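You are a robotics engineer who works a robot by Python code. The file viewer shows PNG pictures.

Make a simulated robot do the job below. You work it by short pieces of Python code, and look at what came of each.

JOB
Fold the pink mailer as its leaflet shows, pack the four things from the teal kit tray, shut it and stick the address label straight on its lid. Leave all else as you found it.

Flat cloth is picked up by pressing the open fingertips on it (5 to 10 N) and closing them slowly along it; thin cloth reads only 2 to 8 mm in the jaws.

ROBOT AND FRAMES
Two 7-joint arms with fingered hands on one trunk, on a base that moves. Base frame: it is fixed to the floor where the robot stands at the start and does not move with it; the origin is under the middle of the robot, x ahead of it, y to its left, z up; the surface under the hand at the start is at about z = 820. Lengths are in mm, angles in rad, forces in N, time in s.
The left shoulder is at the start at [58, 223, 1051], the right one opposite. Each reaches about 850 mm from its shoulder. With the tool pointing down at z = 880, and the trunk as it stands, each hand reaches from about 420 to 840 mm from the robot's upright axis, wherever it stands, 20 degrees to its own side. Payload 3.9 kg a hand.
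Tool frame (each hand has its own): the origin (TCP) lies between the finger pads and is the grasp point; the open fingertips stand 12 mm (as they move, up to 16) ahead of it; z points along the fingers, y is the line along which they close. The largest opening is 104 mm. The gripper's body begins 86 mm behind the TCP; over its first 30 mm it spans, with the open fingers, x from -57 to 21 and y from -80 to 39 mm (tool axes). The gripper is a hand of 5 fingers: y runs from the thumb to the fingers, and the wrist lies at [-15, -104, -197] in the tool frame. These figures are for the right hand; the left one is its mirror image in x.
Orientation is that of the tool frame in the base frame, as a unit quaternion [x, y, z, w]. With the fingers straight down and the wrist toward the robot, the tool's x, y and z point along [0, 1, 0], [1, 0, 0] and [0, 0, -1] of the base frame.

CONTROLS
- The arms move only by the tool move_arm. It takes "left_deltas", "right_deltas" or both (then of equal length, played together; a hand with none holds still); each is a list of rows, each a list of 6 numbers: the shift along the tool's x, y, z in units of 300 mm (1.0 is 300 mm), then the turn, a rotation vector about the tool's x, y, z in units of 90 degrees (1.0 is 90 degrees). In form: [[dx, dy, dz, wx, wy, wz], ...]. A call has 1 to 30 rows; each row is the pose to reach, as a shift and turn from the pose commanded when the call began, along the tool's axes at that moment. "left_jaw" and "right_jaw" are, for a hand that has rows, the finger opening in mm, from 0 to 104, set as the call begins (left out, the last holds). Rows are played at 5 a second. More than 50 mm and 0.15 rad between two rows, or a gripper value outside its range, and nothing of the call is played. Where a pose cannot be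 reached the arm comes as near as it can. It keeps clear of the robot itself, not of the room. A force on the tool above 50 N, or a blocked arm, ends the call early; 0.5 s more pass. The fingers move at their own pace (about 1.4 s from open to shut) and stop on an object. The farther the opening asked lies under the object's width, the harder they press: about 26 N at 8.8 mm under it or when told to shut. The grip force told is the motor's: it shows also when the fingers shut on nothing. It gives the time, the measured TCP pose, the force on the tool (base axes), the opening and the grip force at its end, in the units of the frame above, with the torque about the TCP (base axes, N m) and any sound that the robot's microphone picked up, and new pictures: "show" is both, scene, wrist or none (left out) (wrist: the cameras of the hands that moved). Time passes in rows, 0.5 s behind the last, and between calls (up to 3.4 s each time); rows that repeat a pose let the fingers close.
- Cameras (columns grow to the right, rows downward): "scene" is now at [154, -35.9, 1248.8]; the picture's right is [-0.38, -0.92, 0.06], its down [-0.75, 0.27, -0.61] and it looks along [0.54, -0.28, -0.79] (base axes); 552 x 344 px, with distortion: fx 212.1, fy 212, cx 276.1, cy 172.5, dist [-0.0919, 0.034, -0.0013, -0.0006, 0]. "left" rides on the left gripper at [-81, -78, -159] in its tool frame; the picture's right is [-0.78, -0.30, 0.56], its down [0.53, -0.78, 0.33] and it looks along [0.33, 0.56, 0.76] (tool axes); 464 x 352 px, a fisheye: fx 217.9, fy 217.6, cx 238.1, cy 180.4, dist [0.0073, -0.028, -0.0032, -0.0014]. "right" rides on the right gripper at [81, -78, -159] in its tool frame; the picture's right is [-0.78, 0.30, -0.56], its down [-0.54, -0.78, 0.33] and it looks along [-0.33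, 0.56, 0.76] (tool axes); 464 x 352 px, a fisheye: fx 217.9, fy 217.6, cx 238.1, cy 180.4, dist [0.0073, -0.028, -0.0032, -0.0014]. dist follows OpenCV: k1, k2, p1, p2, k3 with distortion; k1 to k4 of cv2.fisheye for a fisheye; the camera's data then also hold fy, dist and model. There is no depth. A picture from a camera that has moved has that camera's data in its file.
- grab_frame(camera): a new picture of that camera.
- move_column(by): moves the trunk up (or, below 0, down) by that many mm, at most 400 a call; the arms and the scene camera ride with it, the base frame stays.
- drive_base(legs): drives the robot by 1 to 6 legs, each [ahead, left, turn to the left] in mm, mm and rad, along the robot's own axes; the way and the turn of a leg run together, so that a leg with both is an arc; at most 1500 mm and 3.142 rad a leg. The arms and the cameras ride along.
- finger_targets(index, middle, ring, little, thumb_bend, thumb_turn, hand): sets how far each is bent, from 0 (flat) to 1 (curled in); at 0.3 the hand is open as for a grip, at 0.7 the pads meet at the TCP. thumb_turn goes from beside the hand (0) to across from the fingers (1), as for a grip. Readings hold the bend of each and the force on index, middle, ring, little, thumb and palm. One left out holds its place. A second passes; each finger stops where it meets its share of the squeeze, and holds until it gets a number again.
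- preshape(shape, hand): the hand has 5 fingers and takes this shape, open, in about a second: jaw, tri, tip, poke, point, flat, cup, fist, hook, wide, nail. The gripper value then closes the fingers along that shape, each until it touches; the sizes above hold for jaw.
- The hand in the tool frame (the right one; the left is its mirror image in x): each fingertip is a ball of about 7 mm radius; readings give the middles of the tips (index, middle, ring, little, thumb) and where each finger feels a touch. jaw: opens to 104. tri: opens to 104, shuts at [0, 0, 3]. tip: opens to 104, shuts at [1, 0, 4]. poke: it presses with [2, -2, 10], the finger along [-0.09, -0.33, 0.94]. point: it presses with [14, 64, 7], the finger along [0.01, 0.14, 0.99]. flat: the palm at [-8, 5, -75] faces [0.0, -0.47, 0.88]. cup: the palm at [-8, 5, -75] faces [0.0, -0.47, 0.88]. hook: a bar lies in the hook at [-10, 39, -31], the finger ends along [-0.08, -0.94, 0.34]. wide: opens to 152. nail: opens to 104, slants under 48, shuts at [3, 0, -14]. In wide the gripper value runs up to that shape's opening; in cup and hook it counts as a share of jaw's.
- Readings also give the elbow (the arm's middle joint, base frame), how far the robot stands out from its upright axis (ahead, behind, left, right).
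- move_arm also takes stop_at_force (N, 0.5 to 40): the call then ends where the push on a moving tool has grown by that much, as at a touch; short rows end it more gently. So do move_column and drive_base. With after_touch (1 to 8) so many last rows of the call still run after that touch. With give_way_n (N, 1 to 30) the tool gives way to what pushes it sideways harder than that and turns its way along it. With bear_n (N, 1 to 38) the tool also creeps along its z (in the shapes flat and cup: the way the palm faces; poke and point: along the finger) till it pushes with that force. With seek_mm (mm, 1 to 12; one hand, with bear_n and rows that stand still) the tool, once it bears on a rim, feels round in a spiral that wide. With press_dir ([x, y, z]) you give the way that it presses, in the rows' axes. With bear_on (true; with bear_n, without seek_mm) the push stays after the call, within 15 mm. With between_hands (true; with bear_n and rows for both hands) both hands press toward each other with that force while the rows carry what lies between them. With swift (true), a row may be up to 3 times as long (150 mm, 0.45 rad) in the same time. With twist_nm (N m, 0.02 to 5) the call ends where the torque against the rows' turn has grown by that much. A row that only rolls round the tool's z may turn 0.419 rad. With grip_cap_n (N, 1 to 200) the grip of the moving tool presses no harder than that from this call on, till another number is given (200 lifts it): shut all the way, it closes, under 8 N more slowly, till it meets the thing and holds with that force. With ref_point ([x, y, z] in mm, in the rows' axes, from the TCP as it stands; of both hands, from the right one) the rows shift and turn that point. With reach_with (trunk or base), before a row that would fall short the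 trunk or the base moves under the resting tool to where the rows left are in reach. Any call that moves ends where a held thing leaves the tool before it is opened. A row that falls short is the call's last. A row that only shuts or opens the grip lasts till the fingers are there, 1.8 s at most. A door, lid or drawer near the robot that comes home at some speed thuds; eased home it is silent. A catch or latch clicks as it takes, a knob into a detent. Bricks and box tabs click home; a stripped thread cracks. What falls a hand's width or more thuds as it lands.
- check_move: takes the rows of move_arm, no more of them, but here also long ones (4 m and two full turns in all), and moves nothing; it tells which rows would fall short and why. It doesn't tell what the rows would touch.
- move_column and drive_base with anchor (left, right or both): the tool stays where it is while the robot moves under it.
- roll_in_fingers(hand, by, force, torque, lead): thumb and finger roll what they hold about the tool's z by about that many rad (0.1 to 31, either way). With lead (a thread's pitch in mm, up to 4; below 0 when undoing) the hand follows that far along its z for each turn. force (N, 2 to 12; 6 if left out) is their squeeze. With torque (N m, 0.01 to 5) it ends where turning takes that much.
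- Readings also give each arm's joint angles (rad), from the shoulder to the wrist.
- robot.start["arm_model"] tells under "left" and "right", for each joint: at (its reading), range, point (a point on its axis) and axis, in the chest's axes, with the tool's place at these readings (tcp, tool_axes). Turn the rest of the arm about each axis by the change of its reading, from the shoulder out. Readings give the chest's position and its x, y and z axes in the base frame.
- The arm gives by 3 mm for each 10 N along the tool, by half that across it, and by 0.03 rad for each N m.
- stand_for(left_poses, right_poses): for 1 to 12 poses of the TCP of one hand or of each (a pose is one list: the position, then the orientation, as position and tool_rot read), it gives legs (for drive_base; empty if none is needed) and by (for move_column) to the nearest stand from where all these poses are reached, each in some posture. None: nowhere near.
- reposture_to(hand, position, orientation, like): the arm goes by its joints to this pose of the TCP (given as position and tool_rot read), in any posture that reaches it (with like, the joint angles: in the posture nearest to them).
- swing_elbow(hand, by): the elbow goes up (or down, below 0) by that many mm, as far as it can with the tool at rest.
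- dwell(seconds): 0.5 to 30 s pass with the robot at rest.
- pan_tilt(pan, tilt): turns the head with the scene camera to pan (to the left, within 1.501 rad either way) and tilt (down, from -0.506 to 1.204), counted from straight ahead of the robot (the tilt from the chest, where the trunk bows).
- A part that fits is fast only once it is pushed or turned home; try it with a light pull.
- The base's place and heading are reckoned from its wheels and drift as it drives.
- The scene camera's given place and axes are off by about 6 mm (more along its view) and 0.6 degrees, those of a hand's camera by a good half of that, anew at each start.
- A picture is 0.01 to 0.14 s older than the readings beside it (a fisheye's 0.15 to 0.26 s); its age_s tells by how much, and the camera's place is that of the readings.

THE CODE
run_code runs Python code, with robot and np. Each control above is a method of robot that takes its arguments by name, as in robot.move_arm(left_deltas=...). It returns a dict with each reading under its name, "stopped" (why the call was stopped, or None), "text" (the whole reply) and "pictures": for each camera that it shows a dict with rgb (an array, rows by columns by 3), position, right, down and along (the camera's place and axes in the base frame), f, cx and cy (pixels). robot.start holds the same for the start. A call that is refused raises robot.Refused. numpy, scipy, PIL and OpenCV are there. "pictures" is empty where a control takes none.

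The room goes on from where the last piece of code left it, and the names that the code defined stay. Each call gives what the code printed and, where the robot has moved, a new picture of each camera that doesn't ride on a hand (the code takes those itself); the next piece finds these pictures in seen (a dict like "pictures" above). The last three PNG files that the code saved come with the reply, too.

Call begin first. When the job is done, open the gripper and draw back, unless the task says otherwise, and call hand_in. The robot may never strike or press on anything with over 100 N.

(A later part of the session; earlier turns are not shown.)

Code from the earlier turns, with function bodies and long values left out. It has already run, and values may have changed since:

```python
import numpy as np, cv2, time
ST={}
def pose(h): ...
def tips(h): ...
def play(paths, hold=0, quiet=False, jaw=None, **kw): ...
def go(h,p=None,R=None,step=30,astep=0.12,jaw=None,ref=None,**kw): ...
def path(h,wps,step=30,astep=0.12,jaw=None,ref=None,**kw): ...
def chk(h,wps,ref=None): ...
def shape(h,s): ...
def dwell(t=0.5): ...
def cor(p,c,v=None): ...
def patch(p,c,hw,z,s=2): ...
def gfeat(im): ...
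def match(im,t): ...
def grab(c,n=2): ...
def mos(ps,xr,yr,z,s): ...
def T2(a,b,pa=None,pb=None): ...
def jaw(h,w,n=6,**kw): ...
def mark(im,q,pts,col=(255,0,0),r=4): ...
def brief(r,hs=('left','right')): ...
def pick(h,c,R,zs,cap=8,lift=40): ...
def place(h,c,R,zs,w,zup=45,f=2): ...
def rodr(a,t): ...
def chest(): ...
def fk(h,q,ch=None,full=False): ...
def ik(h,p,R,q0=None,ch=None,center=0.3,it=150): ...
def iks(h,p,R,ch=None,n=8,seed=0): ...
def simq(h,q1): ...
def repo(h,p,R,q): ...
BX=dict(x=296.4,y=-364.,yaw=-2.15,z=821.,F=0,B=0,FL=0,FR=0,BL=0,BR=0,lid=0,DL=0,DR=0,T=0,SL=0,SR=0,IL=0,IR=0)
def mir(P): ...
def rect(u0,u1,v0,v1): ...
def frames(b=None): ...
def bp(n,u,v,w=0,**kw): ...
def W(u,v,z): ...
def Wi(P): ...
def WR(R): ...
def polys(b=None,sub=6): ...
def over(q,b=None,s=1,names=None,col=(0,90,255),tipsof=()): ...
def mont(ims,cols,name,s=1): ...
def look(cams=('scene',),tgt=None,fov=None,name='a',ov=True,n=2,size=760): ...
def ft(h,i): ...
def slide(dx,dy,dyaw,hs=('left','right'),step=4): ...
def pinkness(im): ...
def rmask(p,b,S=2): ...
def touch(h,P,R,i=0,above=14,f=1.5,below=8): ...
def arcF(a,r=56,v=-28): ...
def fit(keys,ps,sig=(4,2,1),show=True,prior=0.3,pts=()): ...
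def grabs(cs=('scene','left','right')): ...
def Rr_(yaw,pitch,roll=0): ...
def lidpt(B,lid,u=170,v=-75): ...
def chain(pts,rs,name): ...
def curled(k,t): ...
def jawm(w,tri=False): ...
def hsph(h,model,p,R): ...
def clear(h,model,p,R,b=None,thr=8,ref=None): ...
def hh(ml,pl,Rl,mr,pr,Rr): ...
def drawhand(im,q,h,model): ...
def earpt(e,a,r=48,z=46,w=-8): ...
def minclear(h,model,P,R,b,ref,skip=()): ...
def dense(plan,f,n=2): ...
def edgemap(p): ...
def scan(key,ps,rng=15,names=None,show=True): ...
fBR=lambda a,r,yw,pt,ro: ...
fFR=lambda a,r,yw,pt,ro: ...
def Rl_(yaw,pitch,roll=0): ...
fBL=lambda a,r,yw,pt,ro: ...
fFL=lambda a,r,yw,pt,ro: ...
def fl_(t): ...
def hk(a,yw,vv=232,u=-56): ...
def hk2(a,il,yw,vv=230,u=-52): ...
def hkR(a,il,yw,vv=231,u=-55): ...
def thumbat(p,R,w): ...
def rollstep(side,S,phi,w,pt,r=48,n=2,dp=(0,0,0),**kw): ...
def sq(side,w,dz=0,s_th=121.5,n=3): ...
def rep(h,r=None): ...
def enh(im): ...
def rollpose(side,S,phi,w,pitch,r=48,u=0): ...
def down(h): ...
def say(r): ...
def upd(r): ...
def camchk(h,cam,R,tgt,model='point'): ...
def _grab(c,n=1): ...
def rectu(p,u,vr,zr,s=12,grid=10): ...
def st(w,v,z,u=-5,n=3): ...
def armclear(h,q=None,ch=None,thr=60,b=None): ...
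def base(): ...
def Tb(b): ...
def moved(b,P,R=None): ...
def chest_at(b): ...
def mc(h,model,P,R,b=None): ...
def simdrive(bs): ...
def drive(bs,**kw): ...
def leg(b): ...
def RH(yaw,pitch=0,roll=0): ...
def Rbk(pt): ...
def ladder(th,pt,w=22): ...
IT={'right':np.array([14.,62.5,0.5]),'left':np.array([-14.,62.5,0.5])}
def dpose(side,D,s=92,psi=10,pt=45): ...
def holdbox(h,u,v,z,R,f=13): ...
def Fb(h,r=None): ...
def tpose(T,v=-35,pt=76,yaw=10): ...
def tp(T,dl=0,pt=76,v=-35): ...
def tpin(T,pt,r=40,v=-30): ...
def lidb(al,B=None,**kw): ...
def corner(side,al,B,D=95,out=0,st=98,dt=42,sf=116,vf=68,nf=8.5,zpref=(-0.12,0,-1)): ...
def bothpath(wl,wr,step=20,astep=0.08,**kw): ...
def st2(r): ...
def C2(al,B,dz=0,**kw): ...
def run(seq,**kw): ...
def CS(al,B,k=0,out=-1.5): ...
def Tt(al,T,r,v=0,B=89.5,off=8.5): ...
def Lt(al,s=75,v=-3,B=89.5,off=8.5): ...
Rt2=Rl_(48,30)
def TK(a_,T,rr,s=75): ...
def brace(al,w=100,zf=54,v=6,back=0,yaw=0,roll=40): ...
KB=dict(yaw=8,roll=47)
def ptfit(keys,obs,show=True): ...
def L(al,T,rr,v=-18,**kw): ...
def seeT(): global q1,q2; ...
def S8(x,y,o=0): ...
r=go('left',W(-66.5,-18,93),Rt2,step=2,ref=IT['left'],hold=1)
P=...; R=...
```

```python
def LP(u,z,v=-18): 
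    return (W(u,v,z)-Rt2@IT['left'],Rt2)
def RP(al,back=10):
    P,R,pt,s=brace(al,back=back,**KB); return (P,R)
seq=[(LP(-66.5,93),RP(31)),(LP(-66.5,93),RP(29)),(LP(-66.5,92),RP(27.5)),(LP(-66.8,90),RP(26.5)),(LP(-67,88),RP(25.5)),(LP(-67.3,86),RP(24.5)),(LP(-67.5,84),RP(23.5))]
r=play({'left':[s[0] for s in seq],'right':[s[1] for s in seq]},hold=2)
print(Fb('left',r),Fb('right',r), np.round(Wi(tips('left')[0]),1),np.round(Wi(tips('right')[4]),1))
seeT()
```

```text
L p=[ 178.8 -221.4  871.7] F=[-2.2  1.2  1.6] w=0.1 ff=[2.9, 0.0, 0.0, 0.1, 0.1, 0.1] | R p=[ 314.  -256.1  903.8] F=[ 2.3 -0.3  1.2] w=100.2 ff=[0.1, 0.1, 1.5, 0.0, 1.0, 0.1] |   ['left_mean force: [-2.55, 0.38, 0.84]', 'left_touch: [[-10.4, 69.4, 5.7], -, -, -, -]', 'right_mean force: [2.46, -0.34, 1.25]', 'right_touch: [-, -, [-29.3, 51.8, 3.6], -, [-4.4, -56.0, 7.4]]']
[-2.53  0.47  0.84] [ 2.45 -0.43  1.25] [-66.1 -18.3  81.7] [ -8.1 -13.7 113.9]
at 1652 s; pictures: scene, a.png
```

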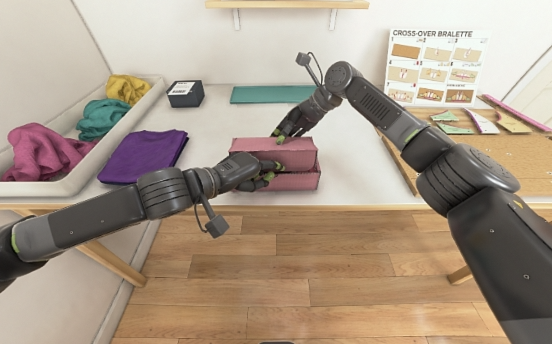

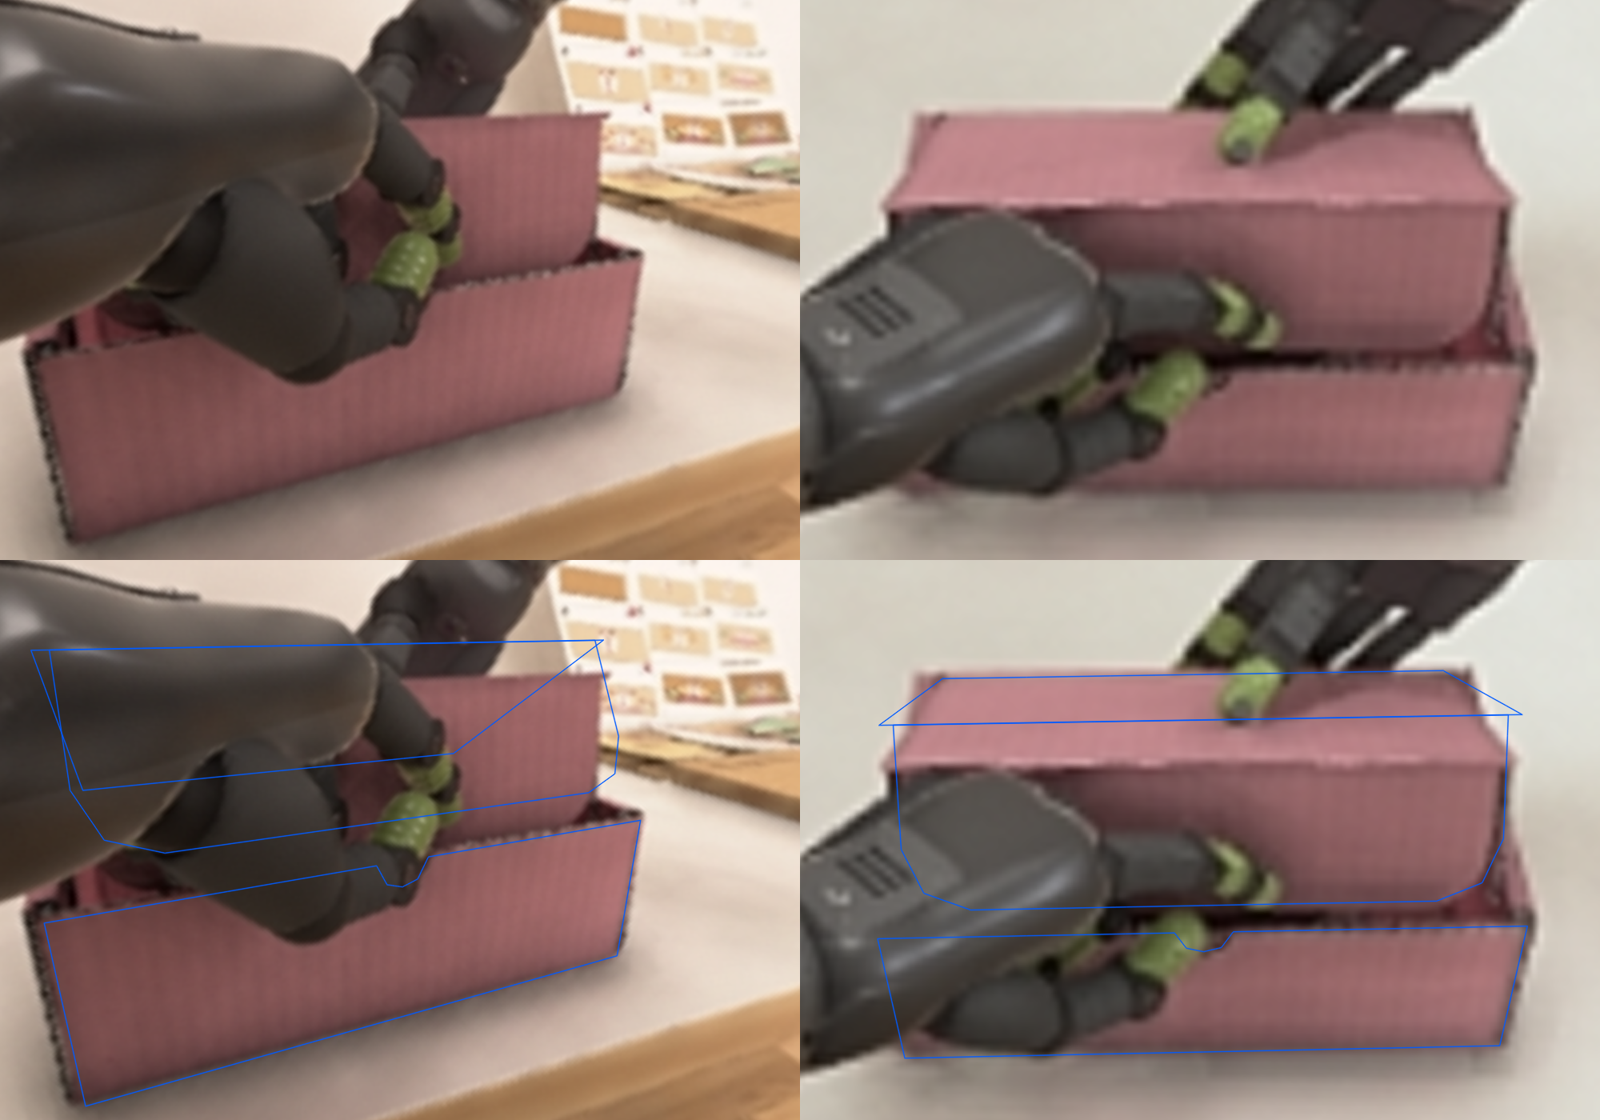

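```python
seq=[(LP(-68,83.5),RP(22.5)),(LP(-68.5,83),RP(21.5)),(LP(-69,82.5),RP(20.5)),(LP(-69.5,82.5),RP(19.5)),(LP(-70,82.5),RP(18.5)),(LP(-70.5,82.5),RP(17.5))]
r=play({'left':[s[0] for s in seq],'right':[s[1] for s in seq]},hold=2)
st2(r)
seeT()
```

```text
L p=[ 174.5 -221.9  871.9] F=[-2.6 -0.1 -1.7] w=95.7 ff=[2.9, 0.1, 0.0, 0.0, 0.0, 0.0] | R p=[ 312.4 -255.6  900.8] F=[1.9 1.2 3. ] w=96.6 ff=[0.1, 0.0, 0.0, 0.0, 3.9, 0.1] |   ['left_mean force: [-2.58, 0.1, -0.89]', 'left_touch: [[-9.7, 68.0, 5.8], -, -, -, -]', 'right_mean force: [1.48, 0.08, 3.29]', 'right_touch: [-, -, -, -, [-4.9, -61.8, 6.6]]']
   left [-2.57  0.19 -0.89] 95.7 [2.9, 0.1, 0.0, 0.0, 0.0, 0.0] idx [-70.4 -18.   82.9] th [-100.3    9.9   90.2]
   right [1.48 0.03 3.29] 96.6 [0.1, 0.0, 0.0, 0.0, 3.9, 0.1] idx [87.6  6.7 56.3] th [-12.4 -12.5 108.2]
at 1654 s; pictures: scene, a.png
```

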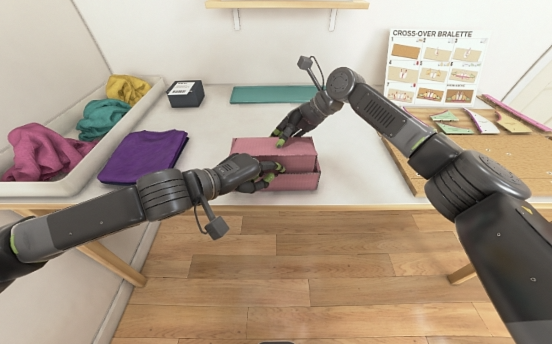

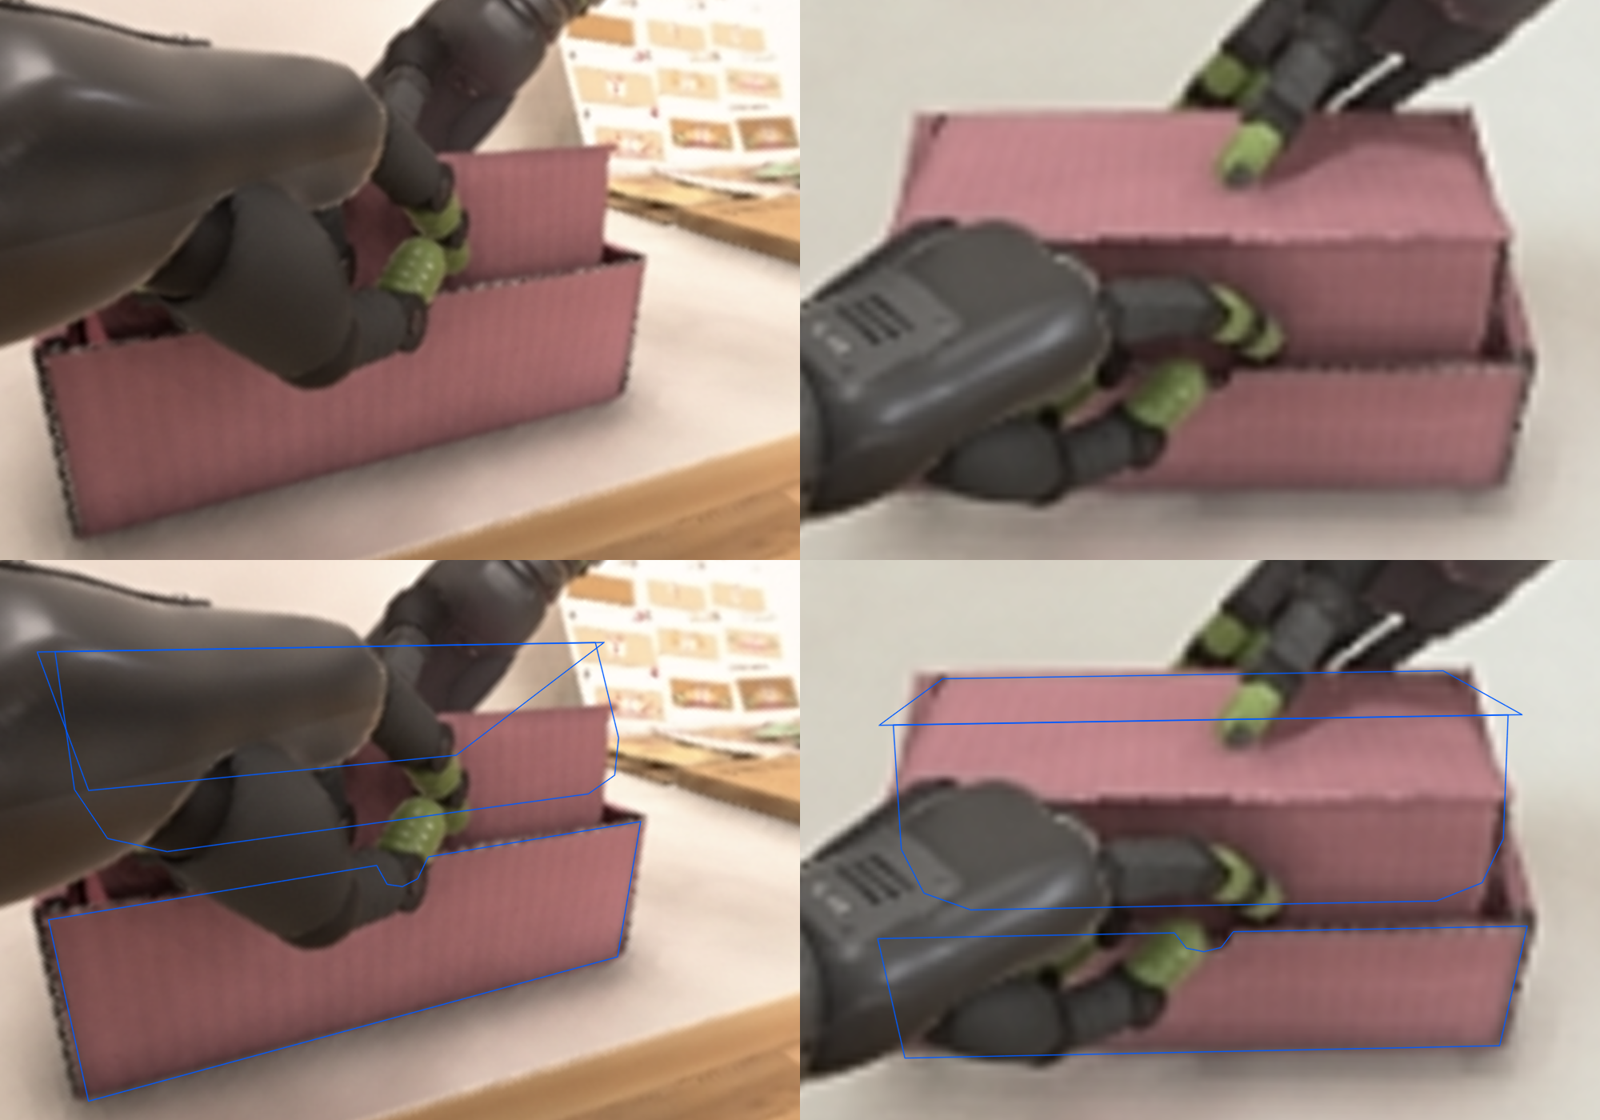

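```python
seq=[(LP(-73,82.5),RP(17)),(LP(-77,83),RP(16.5)),(LP(-83,85),RP(16)),(LP(-92,90),RP(15)),(LP(-105,100),RP(14))]
r=play({'left':[s[0] for s in seq],'right':[s[1] for s in seq]},hold=2)
st2(r)
seeT()
```

```text
L p=[ 141.4 -221.7  889.5] F=[-0.6 -0.2  0. ] w=0.0 ff=[0.1, 0.0, 0.1, 0.0, 0.0, 0.0] | R p=[ 312.9 -257.4  896.2] F=[0.6 1.2 3.5] w=91.6 ff=[0.0, 0.0, 0.1, 0.3, 3.2, 0.0] |   ['left_mean force: [-0.3, -0.14, -0.34]', 'right_mean force: [0.34, 0.19, 2.33]', 'right_touch: [-, -, -, -, [-6.5, -60.1, 8.0]]']
   left [-0.3  -0.13 -0.34] 0.0 [0.1, 0.0, 0.1, 0.0, 0.0, 0.0] idx [-101.9  -15.2  100.9] th [-133.2   11.7  108. ]
   right [0.35 0.18 2.33] 91.6 [0.0, 0.0, 0.1, 0.3, 3.2, 0.0] idx [89.2  5.3 54.5] th [-11.3 -15.3  99.6]
at 1656 s; pictures: scene, a.png
```

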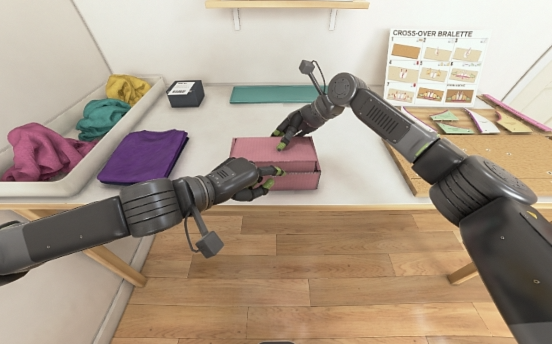

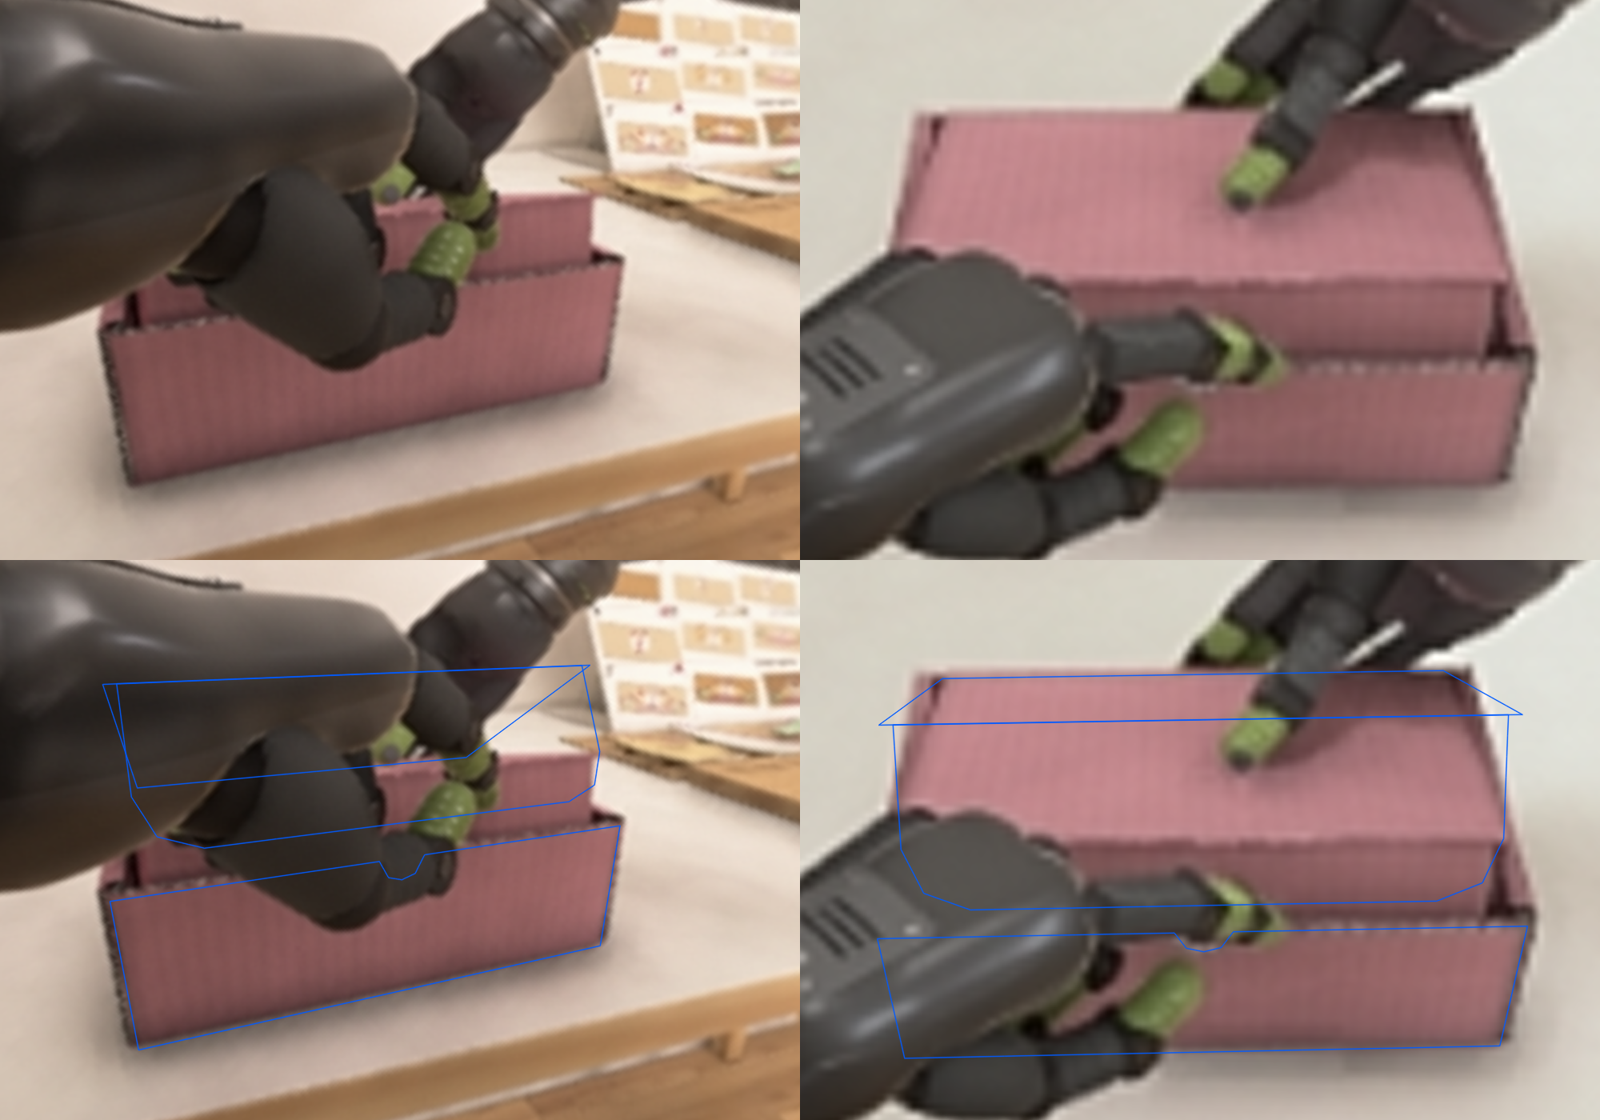

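```python
Rt3=Rl_(50,12)
print(chk('left',[(W(-90,-5,125),Rt2),(W(-58,0,115),Rt3),(W(-58,0,76),Rt3)],ref=IT['left']))
r=play({'right':[RP(a,12) for a in (13,12,11,10,9,8,7,6)]},hold=2)
st2(r)
r=path('left',[(W(-90,-5,125),Rt2),(W(-58,0,115),Rt3)],ref=IT['left'])
st2(r); print(np.round([Wi(t) for t in tips('left')],1))
seeT()
```

```text
every row is in reach
left fingertips at the last pose, as now bent (base frame): [[215.0, -253.0, 897.0], [179.0, -177.0, 939.0], [188.0, -165.0, 943.0], [195.0, -156.0, 947.0], [188.0, -228.0, 917.0]]
R p=[ 311.8 -254.4  890.9] F=[1.2 0.7 3.1] w=91.0 ff=[0.0, 0.0, 0.0, 1.2, 2.6, 0.1] |   ['left_mean force: [-0.07, -0.07, 0.08]', 'right_mean force: [1.08, 0.51, 3.82]', 'right_touch: [-, -, -, [-48.7, 21.6, -64.0], [-4.7, -59.2, 8.1]]']
   left [-0.07 -0.07  0.08] 0.0 [0.0, 0.0, 0.0, 0.0, 0.0, 0.1] idx [-101.7  -15.1  100.8] th [-133.    11.8  107.9]
   right [1.1  0.47 3.82] 91.0 [0.0, 0.0, 0.0, 1.2, 2.6, 0.1] idx [90.6  8.1 55.4] th [-12.8 -12.   88.3]
L p=[ 184.5 -199.   921.8] F=[-0.3 -0.1  1. ] w=0.0 ff=[0.0, 0.0, 0.0, 0.0, 0.0, 0.0] |   ['right_touch: [-, -, -, [-48.7, 21.0, -63.5], [-5.8, -58.3, 8.7]]']
   left [-0.3  -0.09  1.  ] 0.0 [0.0, 0.0, 0.0, 0.0, 0.0, 0.0] idx [-56.1  -1.  114.7] th [-83.3  24.2 134.2]
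   right [1.81 0.13 2.2 ] 92.8 [0.0, 0.0, 0.0, 1.2, 2.4, 0.0] idx [89.1  7.7 53. ] th [-14.8 -12.   85.2]
[[-56.1  -1.  114.7]
 [-91.2  74.8 157. ]
 [-81.7  86.8 161.4]
 [-72.9  95.7 164.8]
 [-83.3  24.2 134.2]]
at 1663 s; pictures: scene, a.png
```

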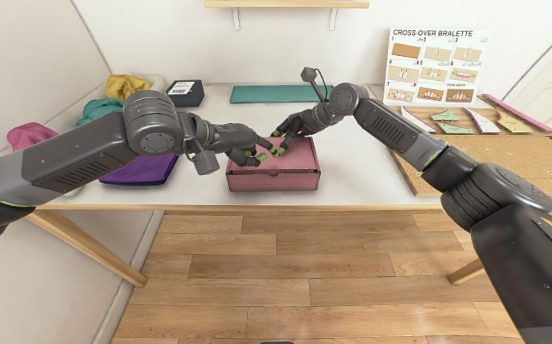

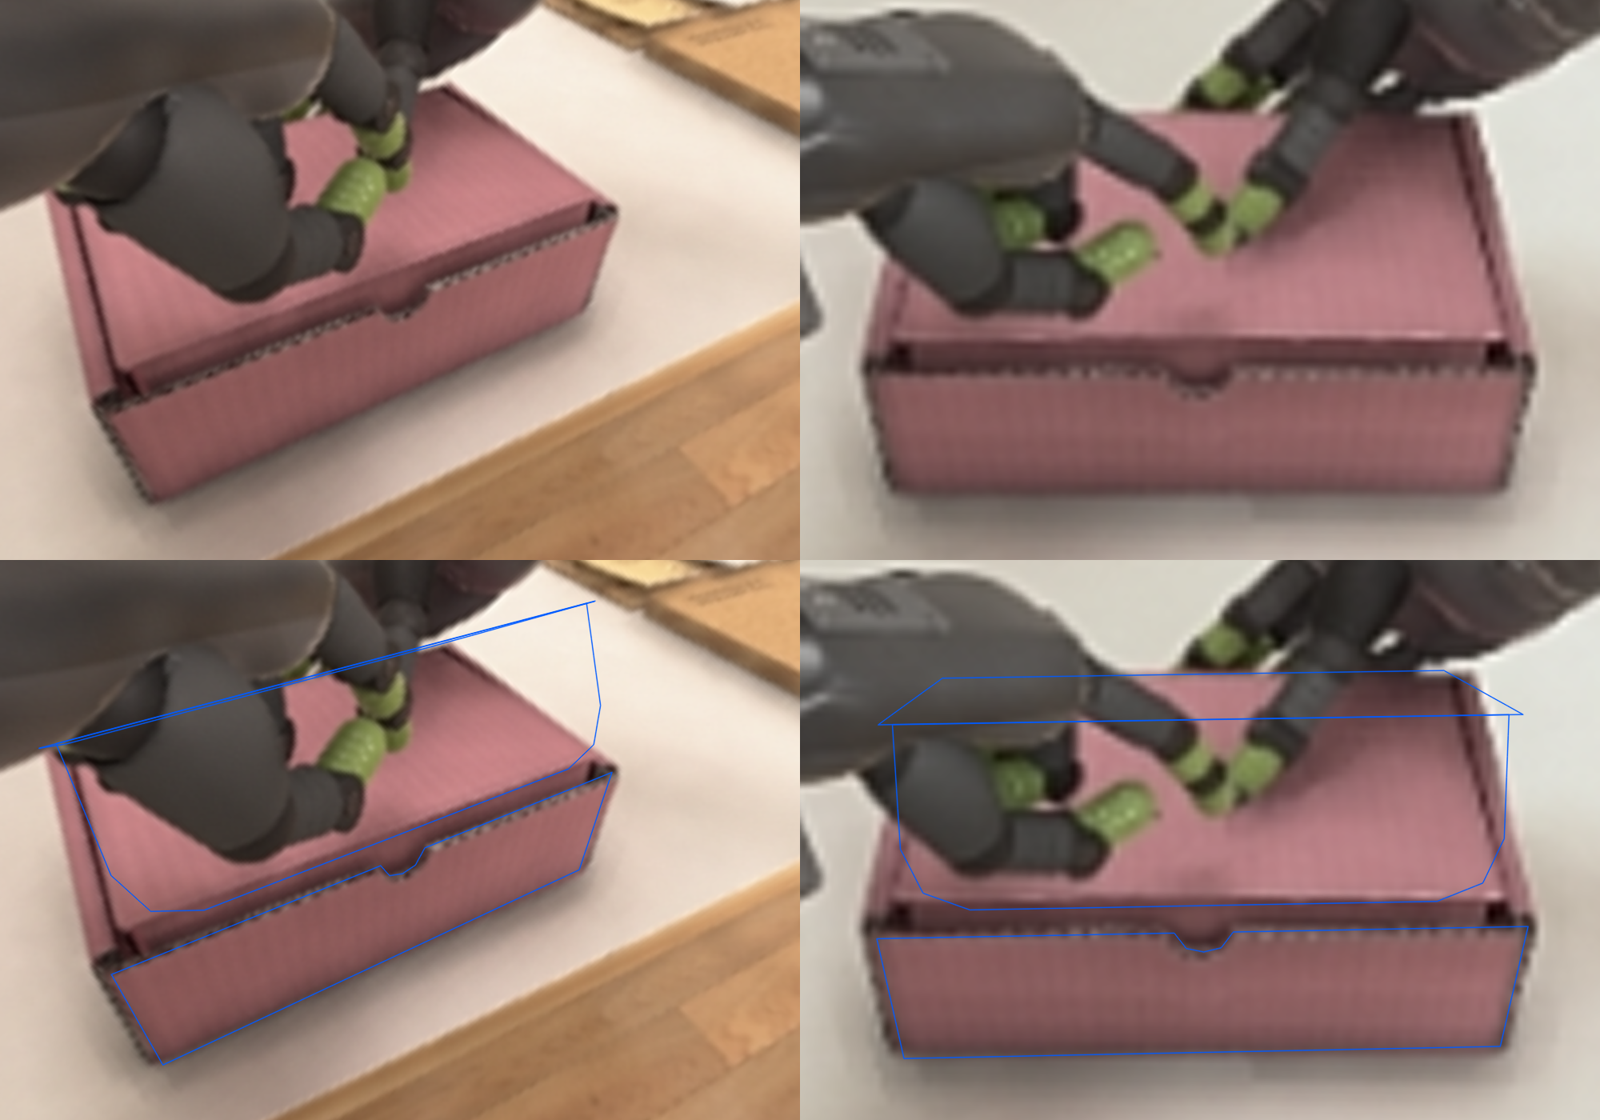

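```python
P,R=pose('right')
up=np.array([0,0,1.]); bk=W(1,0,0)-W(0,0,0)
r=path('right',[(P+up*8+bk*4,R),(P+up*30+bk*15,R),(P+up*80+bk*20+np.array([0,-40,0]),R)])
st2(r)
r=go('left',W(-58,0,95),Rt3,ref=IT['left'],step=10)
r=go('left',W(-58,0,70),Rt3,ref=IT['left'],step=1.5,stop_at_force=7)
st2(r); print(r['stopped'])
seeT()
```

```text
R p=[ 330.7 -294.2  966.4] F=[ 0.2 -0.2 -0.4] w=96.5 ff=[0.0, 0.0, 0.0, 0.0, 0.1, 0.0] |   
   left [-0.01 -0.4   0.5 ] 0.0 [0.1, 0.0, 0.1, 0.1, 0.0, 0.0] idx [-56.   -1.4 114.4] th [-83.1  23.9 133.9]
   right [ 0.19 -0.21 -0.4 ] 96.5 [0.0, 0.0, 0.0, 0.0, 0.1, 0.0] idx [108.1 -32.3 131.2] th [  0.1 -52.7 162.1]
L p=[ 184.6 -197.5  902.7] F=[-1.1 -0.7 -0.1] w=0.0 ff=[0.1, 0.0, 0.1, 0.0, 0.0, 0.0] |   
L p=[ 183.  -195.4  878. ] F=[0.7 0.2 2. ] w=95.9 ff=[2.1, 0.1, 0.1, 0.0, 0.0, 0.1] |   ['left_touch: [[-14.0, 60.8, 5.1], -, -, -, -]']
   left [0.71 0.17 2.  ] 95.9 [2.1, 0.1, 0.1, 0.0, 0.0, 0.1] idx [-58.6   1.1  71.7] th [-84.5  27.8  90.4]
   right [-0.69  0.23 -0.8 ] 96.5 [0.1, 0.0, 0.0, 0.1, 0.0, 0.0] idx [107.8 -32.1 131. ] th [ -0.2 -52.4 161.9]
None
at 1672 s; pictures: scene, a.png
```

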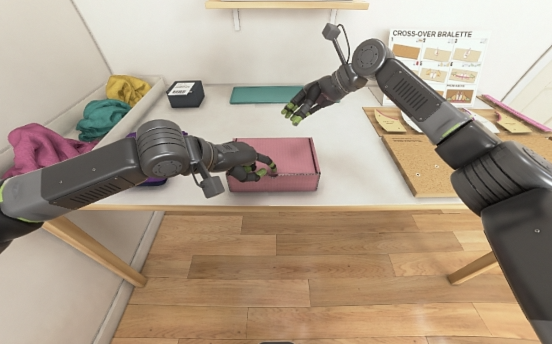

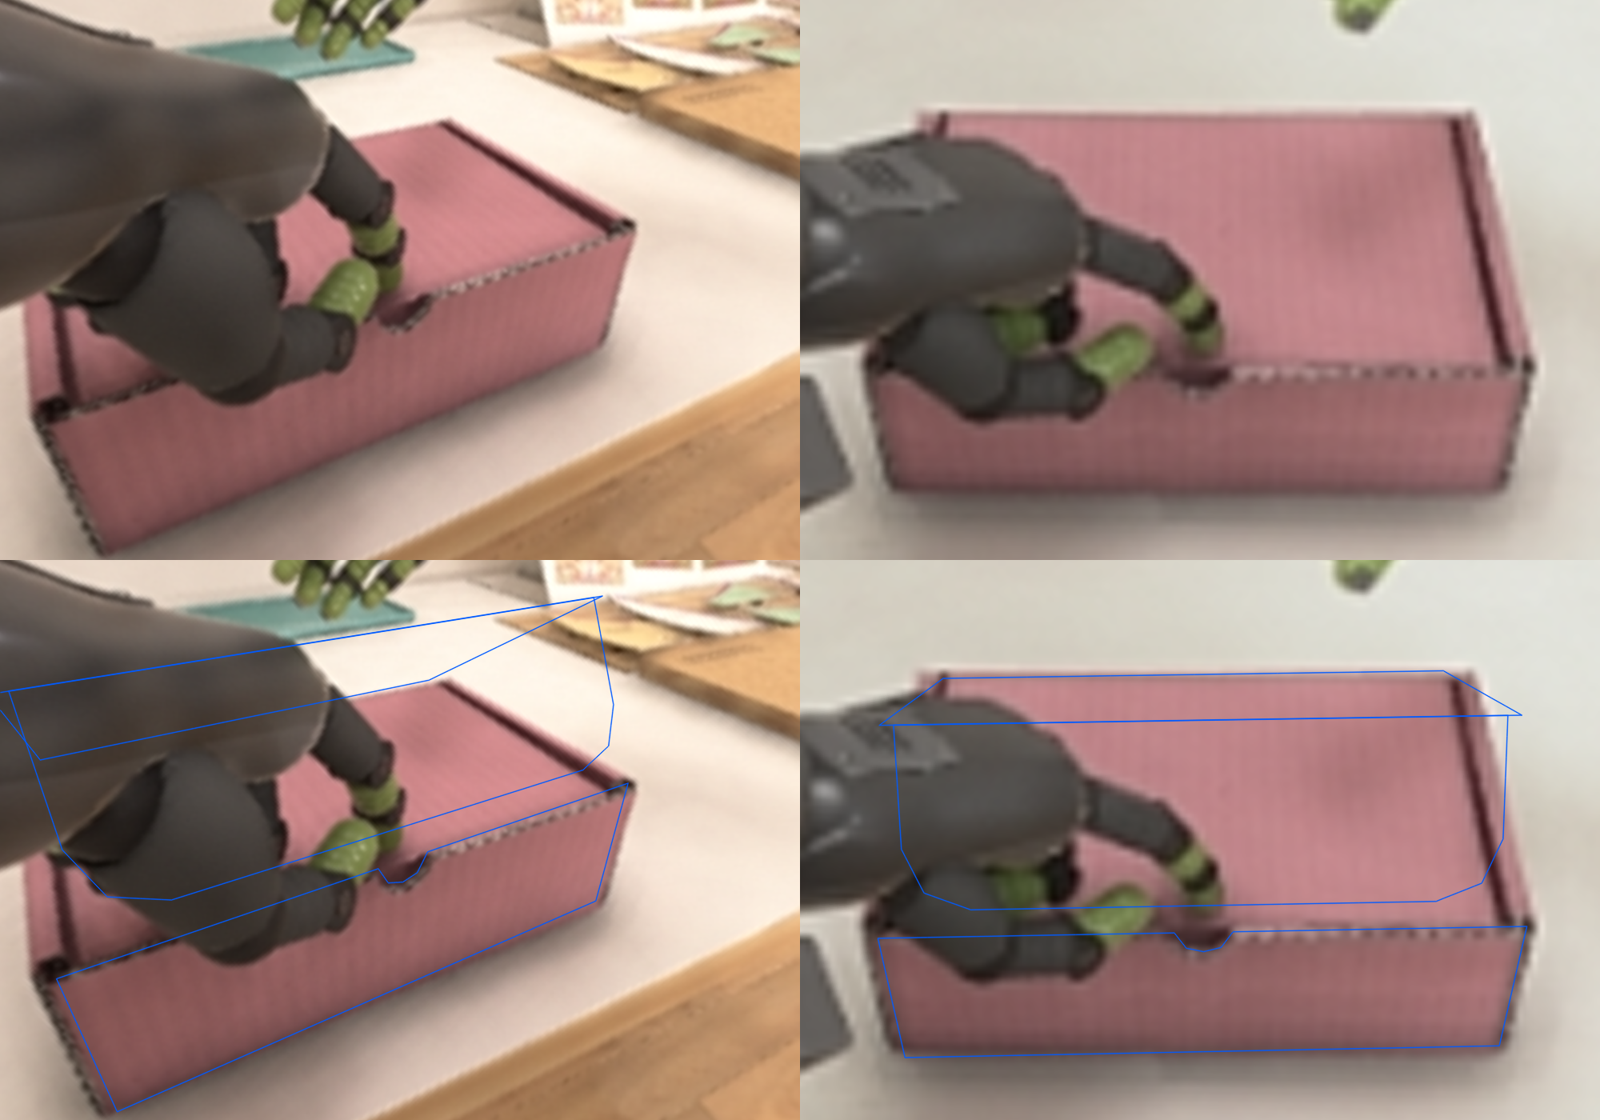

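```python
r=go('left',W(-58,0,65),Rt3,ref=IT['left'],step=0.7,stop_at_force=4)
st2(r); print(r['stopped'])
r=dwell(0.6); st2(r)
r=go('left',W(-58,0,80),Rt3,ref=IT['left'],step=5)
r=go('left',W(-95,25,130),Rt3,ref=IT['left'],step=20)
r=dwell(2)
BX.update(lid=90,T=90,B=90)
seeT()
```

```text
L p=[ 182.9 -195.5  878.2] F=[-0.1  0.6  2.6] w=0.0 ff=[3.0, 0.1, 0.0, 0.1, 0.0, 0.0] |  STOP stopped in row 6 (left hand): the force on the tool changed by as much ['left_touch: [[-14.4, 62.0, 5.3], -, -, -, -]']
   left [-0.08  0.6   2.6 ] 0.0 [3.0, 0.1, 0.0, 0.1, 0.0, 0.0] idx [-58.8   0.7  71.3] th [-84.8  27.9  90.7]
   right [ 0.08 -0.5  -0.5 ] 96.5 [0.1, 0.0, 0.0, 0.1, 0.1, 0.0] idx [107.7 -32.  130.7] th [ -0.2 -52.1 162. ]
stopped in row 6 (left hand): the force on the tool changed by as much as was asked; the commanded pose now lies on the row's line, as far along as the tool got
   left [0.08 0.25 2.76] 96.2 [2.3, 0.0, 0.0, 0.0, 0.1, 0.0] idx [-58.8   0.5  70.9] th [-84.9  27.7  90.2]
   right [ 0.24 -0.02 -0.12] 96.5 [0.0, 0.0, 0.1, 0.0, 0.0, 0.1] idx [107.9 -32.3 131.1] th [ -0.1 -52.4 161.8]
L p=[ 185.4 -198.3  886.8] F=[0.4 0.4 0.3] w=0.2 ff=[0.0, 0.0, 0.1, 0.0, 0.0, 0.0] |   
L p=[ 145.4 -171.2  937.6] F=[ 1.  -0.3 -0.1] w=0.2 ff=[0.1, 0.0, 0.0, 0.0, 0.0, 0.0] |
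at 1678 s; pictures: scene, a.png
```

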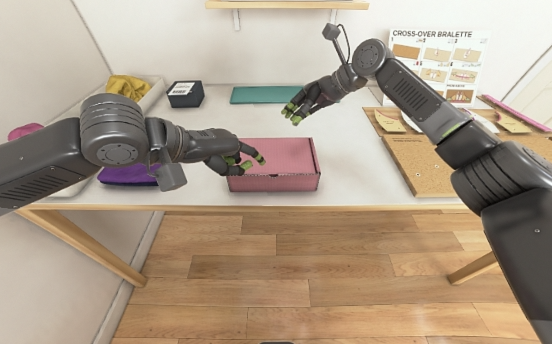

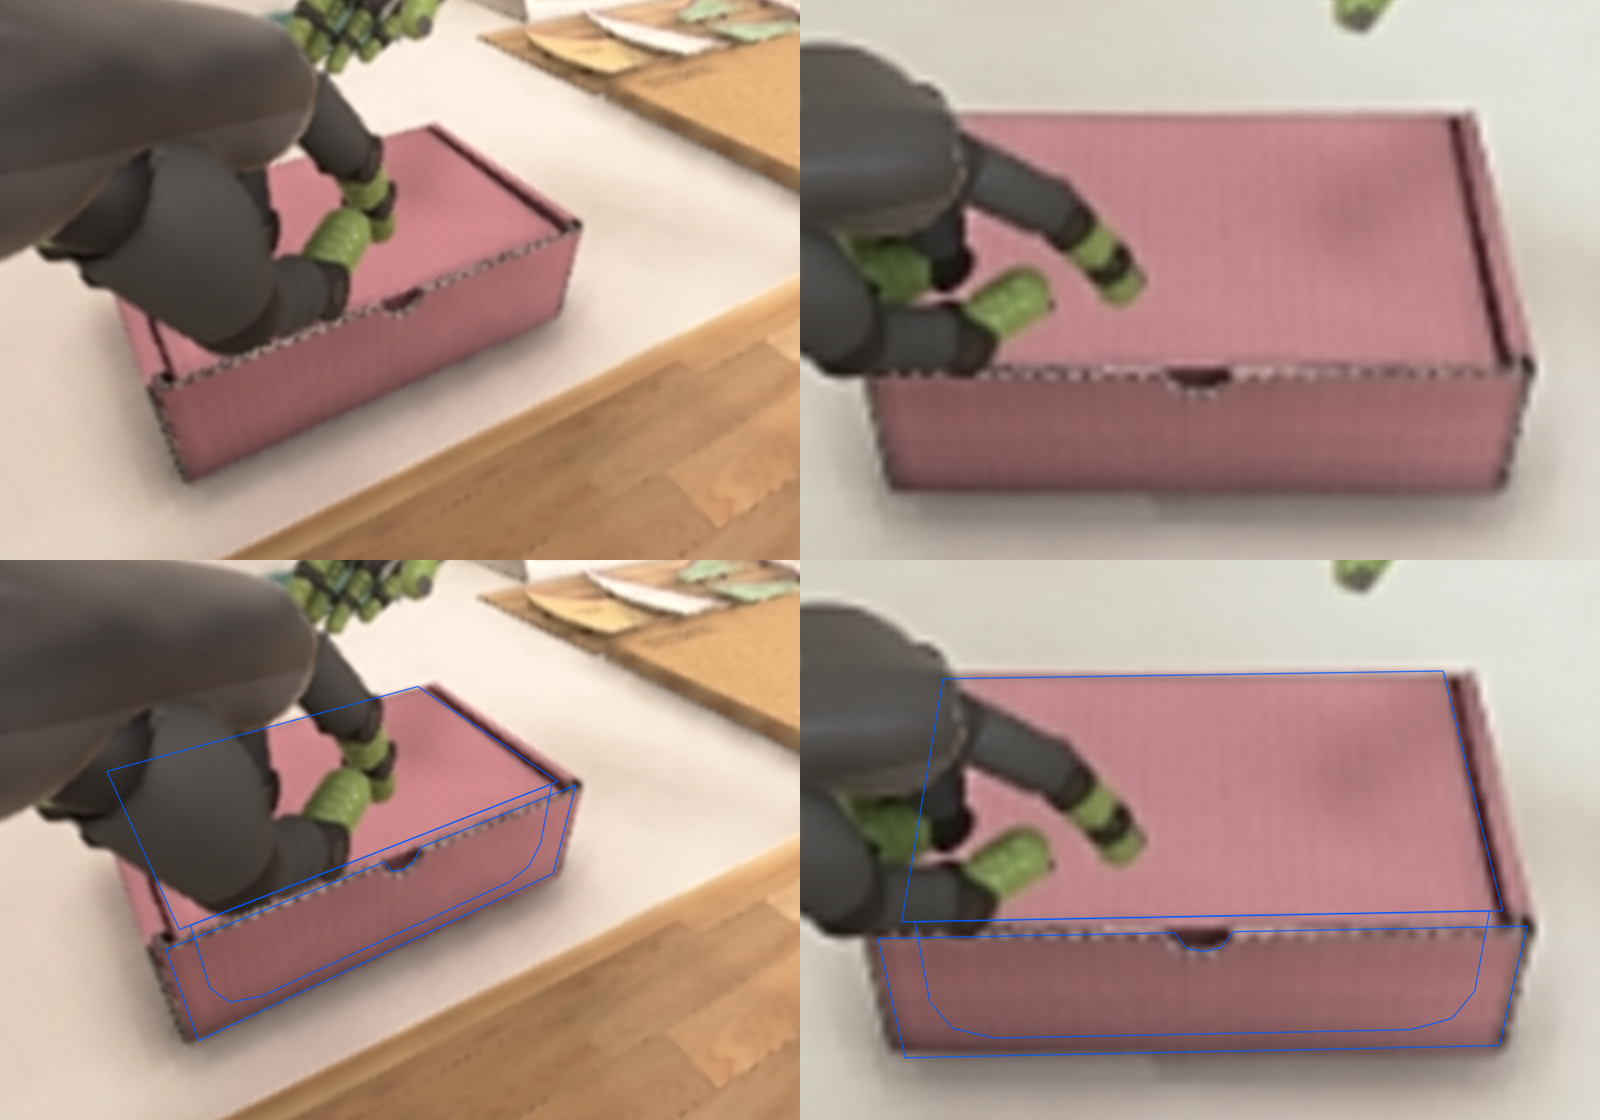

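```python
print(base(), ST['left_joint angles'], ST['right_joint angles'])
print(chk('left',[(np.array([150,-120,1000.]),Rl_(30,25)),(np.array([190,-60,1010.]),RH(0,50))]))
r=path('left',[(np.array([150,-120,1000.]),Rl_(30,25)),(np.array([190,-60,1010.]),RH(0,50))])
shape('left','tri')
def ttool(h):
    P,R=pose(h); return np.round((np.array(tips(h))-P)@R,1)
print(ST['left_bend']); print(ttool('left'))
print(ST['text'][:3000])
```

```text
[-331.4   -256.2     -0.001] [1.632, 0.913, -1.204, 2.15, 1.323, -1.049, 0.447] [1.682, 0.407, -1.147, 1.014, 1.73, -1.208, 0.77]
every row is in reach
left fingertips at the last pose, as now bent (base frame): [[229.0, -74.0, 1059.0], [140.0, -50.0, 1043.0], [134.0, -35.0, 1045.0], [131.0, -23.0, 1047.0], [188.0, -77.0, 1053.0]]
L p=[ 187.5  -59.7 1010.3] F=[-0.4  0.5 -0.5] w=0.2 ff=[0.0, 0.1, 0.0, 0.1, 0.1, 0.0] |   
[0.31, 0.37, 0.96, 0.97, 0.34, 0.98]
[[ -9.   57.3   4.8]
 [  8.5  49.3   4.4]
 [ 24.5  -6.5 -57.2]
 [ 36.8  -8.9 -63.8]
 [ -0.5 -53.7   3.1]]
clock: 1681.6
left_position: [187.5, -59.6, 1010.3]
left_tool_rot: [0.64, 0.642, 0.301, 0.296]
left_force: [-0.2, -0.4, -0.1]
left_ft_torque: [0.0, -0.04, -0.02]
left_width: 94.1
left_grip_force: 0.0
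left_shape: tri
left_bend: [0.31, 0.37, 0.96, 0.97, 0.34, 0.98]
left_finger forces: [0.0, 0.1, 0.0, 0.1, 0.0, 0.1]
left_fingertips: [[-9.0, 57.3, 4.8], [8.5, 49.3, 4.4], [24.5, -6.5, -57.2], [36.8, -8.9, -63.8], [-0.5, -53.7, 3.1]]
left_joint angles: [1.44, 1.058, -1.171, 2.496, 0.098, -1.431, 1.358]
left_elbow: [-96.3, 243.8, 1000.6]
right_position: [331.7, -293.3, 967.2]
right_tool_rot: [0.632, 0.654, 0.142, -0.392]
right_force: [-0.2, -1.0, 0.4]
right_ft_torque: [0.01, 0.03, -0.03]
right_width: 96.5
right_grip_force: 0.0
right_shape: jaw
right_bend: [0.32, 0.32, 0.32, 0.32, 0.34, 0.98]
right_finger forces: [0.0, 0.1, 0.0, 0.0, 0.0, 0.0]
right_fingertips: [[6.5, 55.4, 4.0], [-11.2, 56.4, 3.6], [-27.6, 58.0, 0.2], [-43.6, 56.5, -19.6], [-0.7, -58.5, 2.9]]
right_joint angles: [1.679, 0.405, -1.148, 1.011, 1.73, -1.206, 0.766]
right_elbow: [35.9, -593.9, 1034.7]
trunk travel left (down, up): [-170.0, 221.0]
robot x, y, heading: [-331.4, -256.2, -0.001]
stands out: [746.0, 425.0, 569.0, 412.0]
chest position: [-306.8, -256.8, 1052.4]
chest axes: [[0.9846, -0.0006, -0.1748], [0.0005, 1.0, -0.0007], [0.1748, 0.0006, 0.9846]]
head pan, tilt: [0.0, 0.62]
at 1682 s; pictures: scene
```

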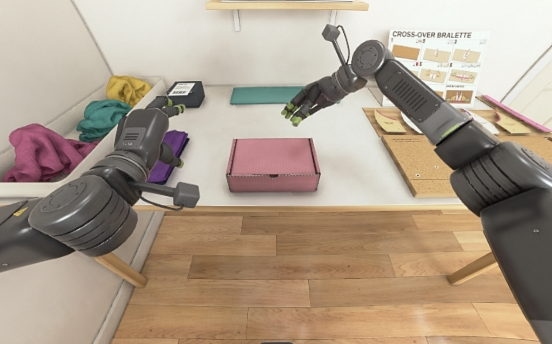

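```python
FK={'i':{},'t':{}}
def ft(h,**kw):
    r=upd(robot.finger_targets(hand=h,**kw)); return r
ft('left',thumb_bend=0.1)
for b in (0.5,0.6,0.7,0.75,0.8,0.85,0.9):
    ft('left',index=b,middle=b); T=np.array(ST['left_fingertips']); FK['i'][b]=T[:2]
    print(b,ST['left_bend'],T[0],T[1],T[4],ST['left_finger forces'])
ft('left',index=0.3,middle=0.3)
for b in (0.3,0.4,0.5,0.55,0.6,0.65,0.7,0.8):
    ft('left',thumb_bend=b); T=np.array(ST['left_fingertips']); FK['t'][b]=T[4]
    print(b,ST['left_bend'],T[4],ST['left_finger forces'])
```

```text
0.5 [0.41, 0.46, 0.95, 0.96, 0.03, 0.97] [-5.8 43.1  5.7] [11.  37.7  3.7] [  0.3 -74.4  -5.7] [0.0, 0.1, 0.1, 0.0, 0.1, 0.0]
0.6 [0.57, 0.57, 0.95, 0.96, 0.1, 0.99] [-7.7 23.2  3.5] [11.  24.   4.1] [  0.2 -72.1  -4.7] [0.0, 0.0, 0.0, 0.0, 0.1, 0.0]
0.7 [0.65, 0.66, 0.95, 0.96, 0.05, 0.98] [-7.3 14.2  4.2] [10.5 12.3  4.4] [  1.  -71.3  -3.5] [0.0, 0.0, 0.0, 0.1, 0.0, 0.0]
0.75 [0.75, 0.75, 0.95, 0.96, 0.05, 0.99] [-4.3 -3.1 -3.1] [ 9.1 -2.1 -4.1] [  1.  -71.3  -3.5] [0.1, 0.0, 0.1, 0.0, 0.1, 0.0]
0.8 [0.78, 0.79, 0.95, 0.96, 0.1, 1.0] [-5.  -8.5 -7.9] [ 10.1  -9.1 -13.6] [  1.  -71.3  -3.5] [0.0, 0.0, 0.0, 0.0, 0.1, 0.0]
0.85 [0.8, 0.84, 0.95, 0.96, 0.12, 0.97] [ -4.5 -12.1 -13.6] [ 10.2 -13.  -24.8] [  1.2 -73.4  -5.2] [0.0, 0.0, 0.1, 0.0, 0.1, 0.0]
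0.9 [0.83, 0.88, 0.95, 0.96, 0.12, 0.97] [ -3.9 -16.2 -21.3] [  9.7 -16.2 -32.6] [  1.6 -73.9  -4.9] [0.0, 0.0, 0.1, 0.0, 0.0, 0.1]
0.3 [0.67, 0.73, 0.95, 0.96, 0.33, 0.98] [ -0.6 -60.5   2.2] [0.0, 0.1, 0.0, 0.0, 0.0, 0.0]
0.4 [0.5, 0.55, 0.95, 0.96, 0.42, 0.98] [ -1.8 -46.8   3.3] [0.0, 0.0, 0.1, 0.1, 0.0, 0.0]
0.5 [0.48, 0.37, 0.95, 0.96, 0.5, 0.98] [ -3.4 -33.7   2.9] [0.1, 0.0, 0.1, 0.0, 0.1, 0.1]
0.55 [0.48, 0.31, 0.95, 0.96, 0.51, 0.98] [ -4.4 -28.2   2.8] [0.0, 0.1, 0.1, 0.0, 0.0, 0.0]
0.6 [0.48, 0.3, 0.95, 0.96, 0.51, 0.98] [ -5.  -21.9   2.6] [0.0, 0.0, 0.0, 0.1, 0.0, 0.0]
0.65 [0.48, 0.3, 0.95, 0.96, 0.66, 0.98] [ -6.3 -14.9   2.6] [0.0, 0.0, 0.0, 0.1, 0.0, 0.0]
0.7 [0.48, 0.3, 0.95, 0.96, 0.72, 0.99] [-5.7 -6.6  2.3] [0.0, 0.0, 0.1, 0.0, 0.0, 0.1]
0.8 [0.48, 0.3, 0.95, 0.96, 0.81, 0.99] [-7.9  7.6 -3.1] [0.1, 0.0, 0.1, 0.1, 0.0, 0.0]
at 1704 s; pictures: scene
```

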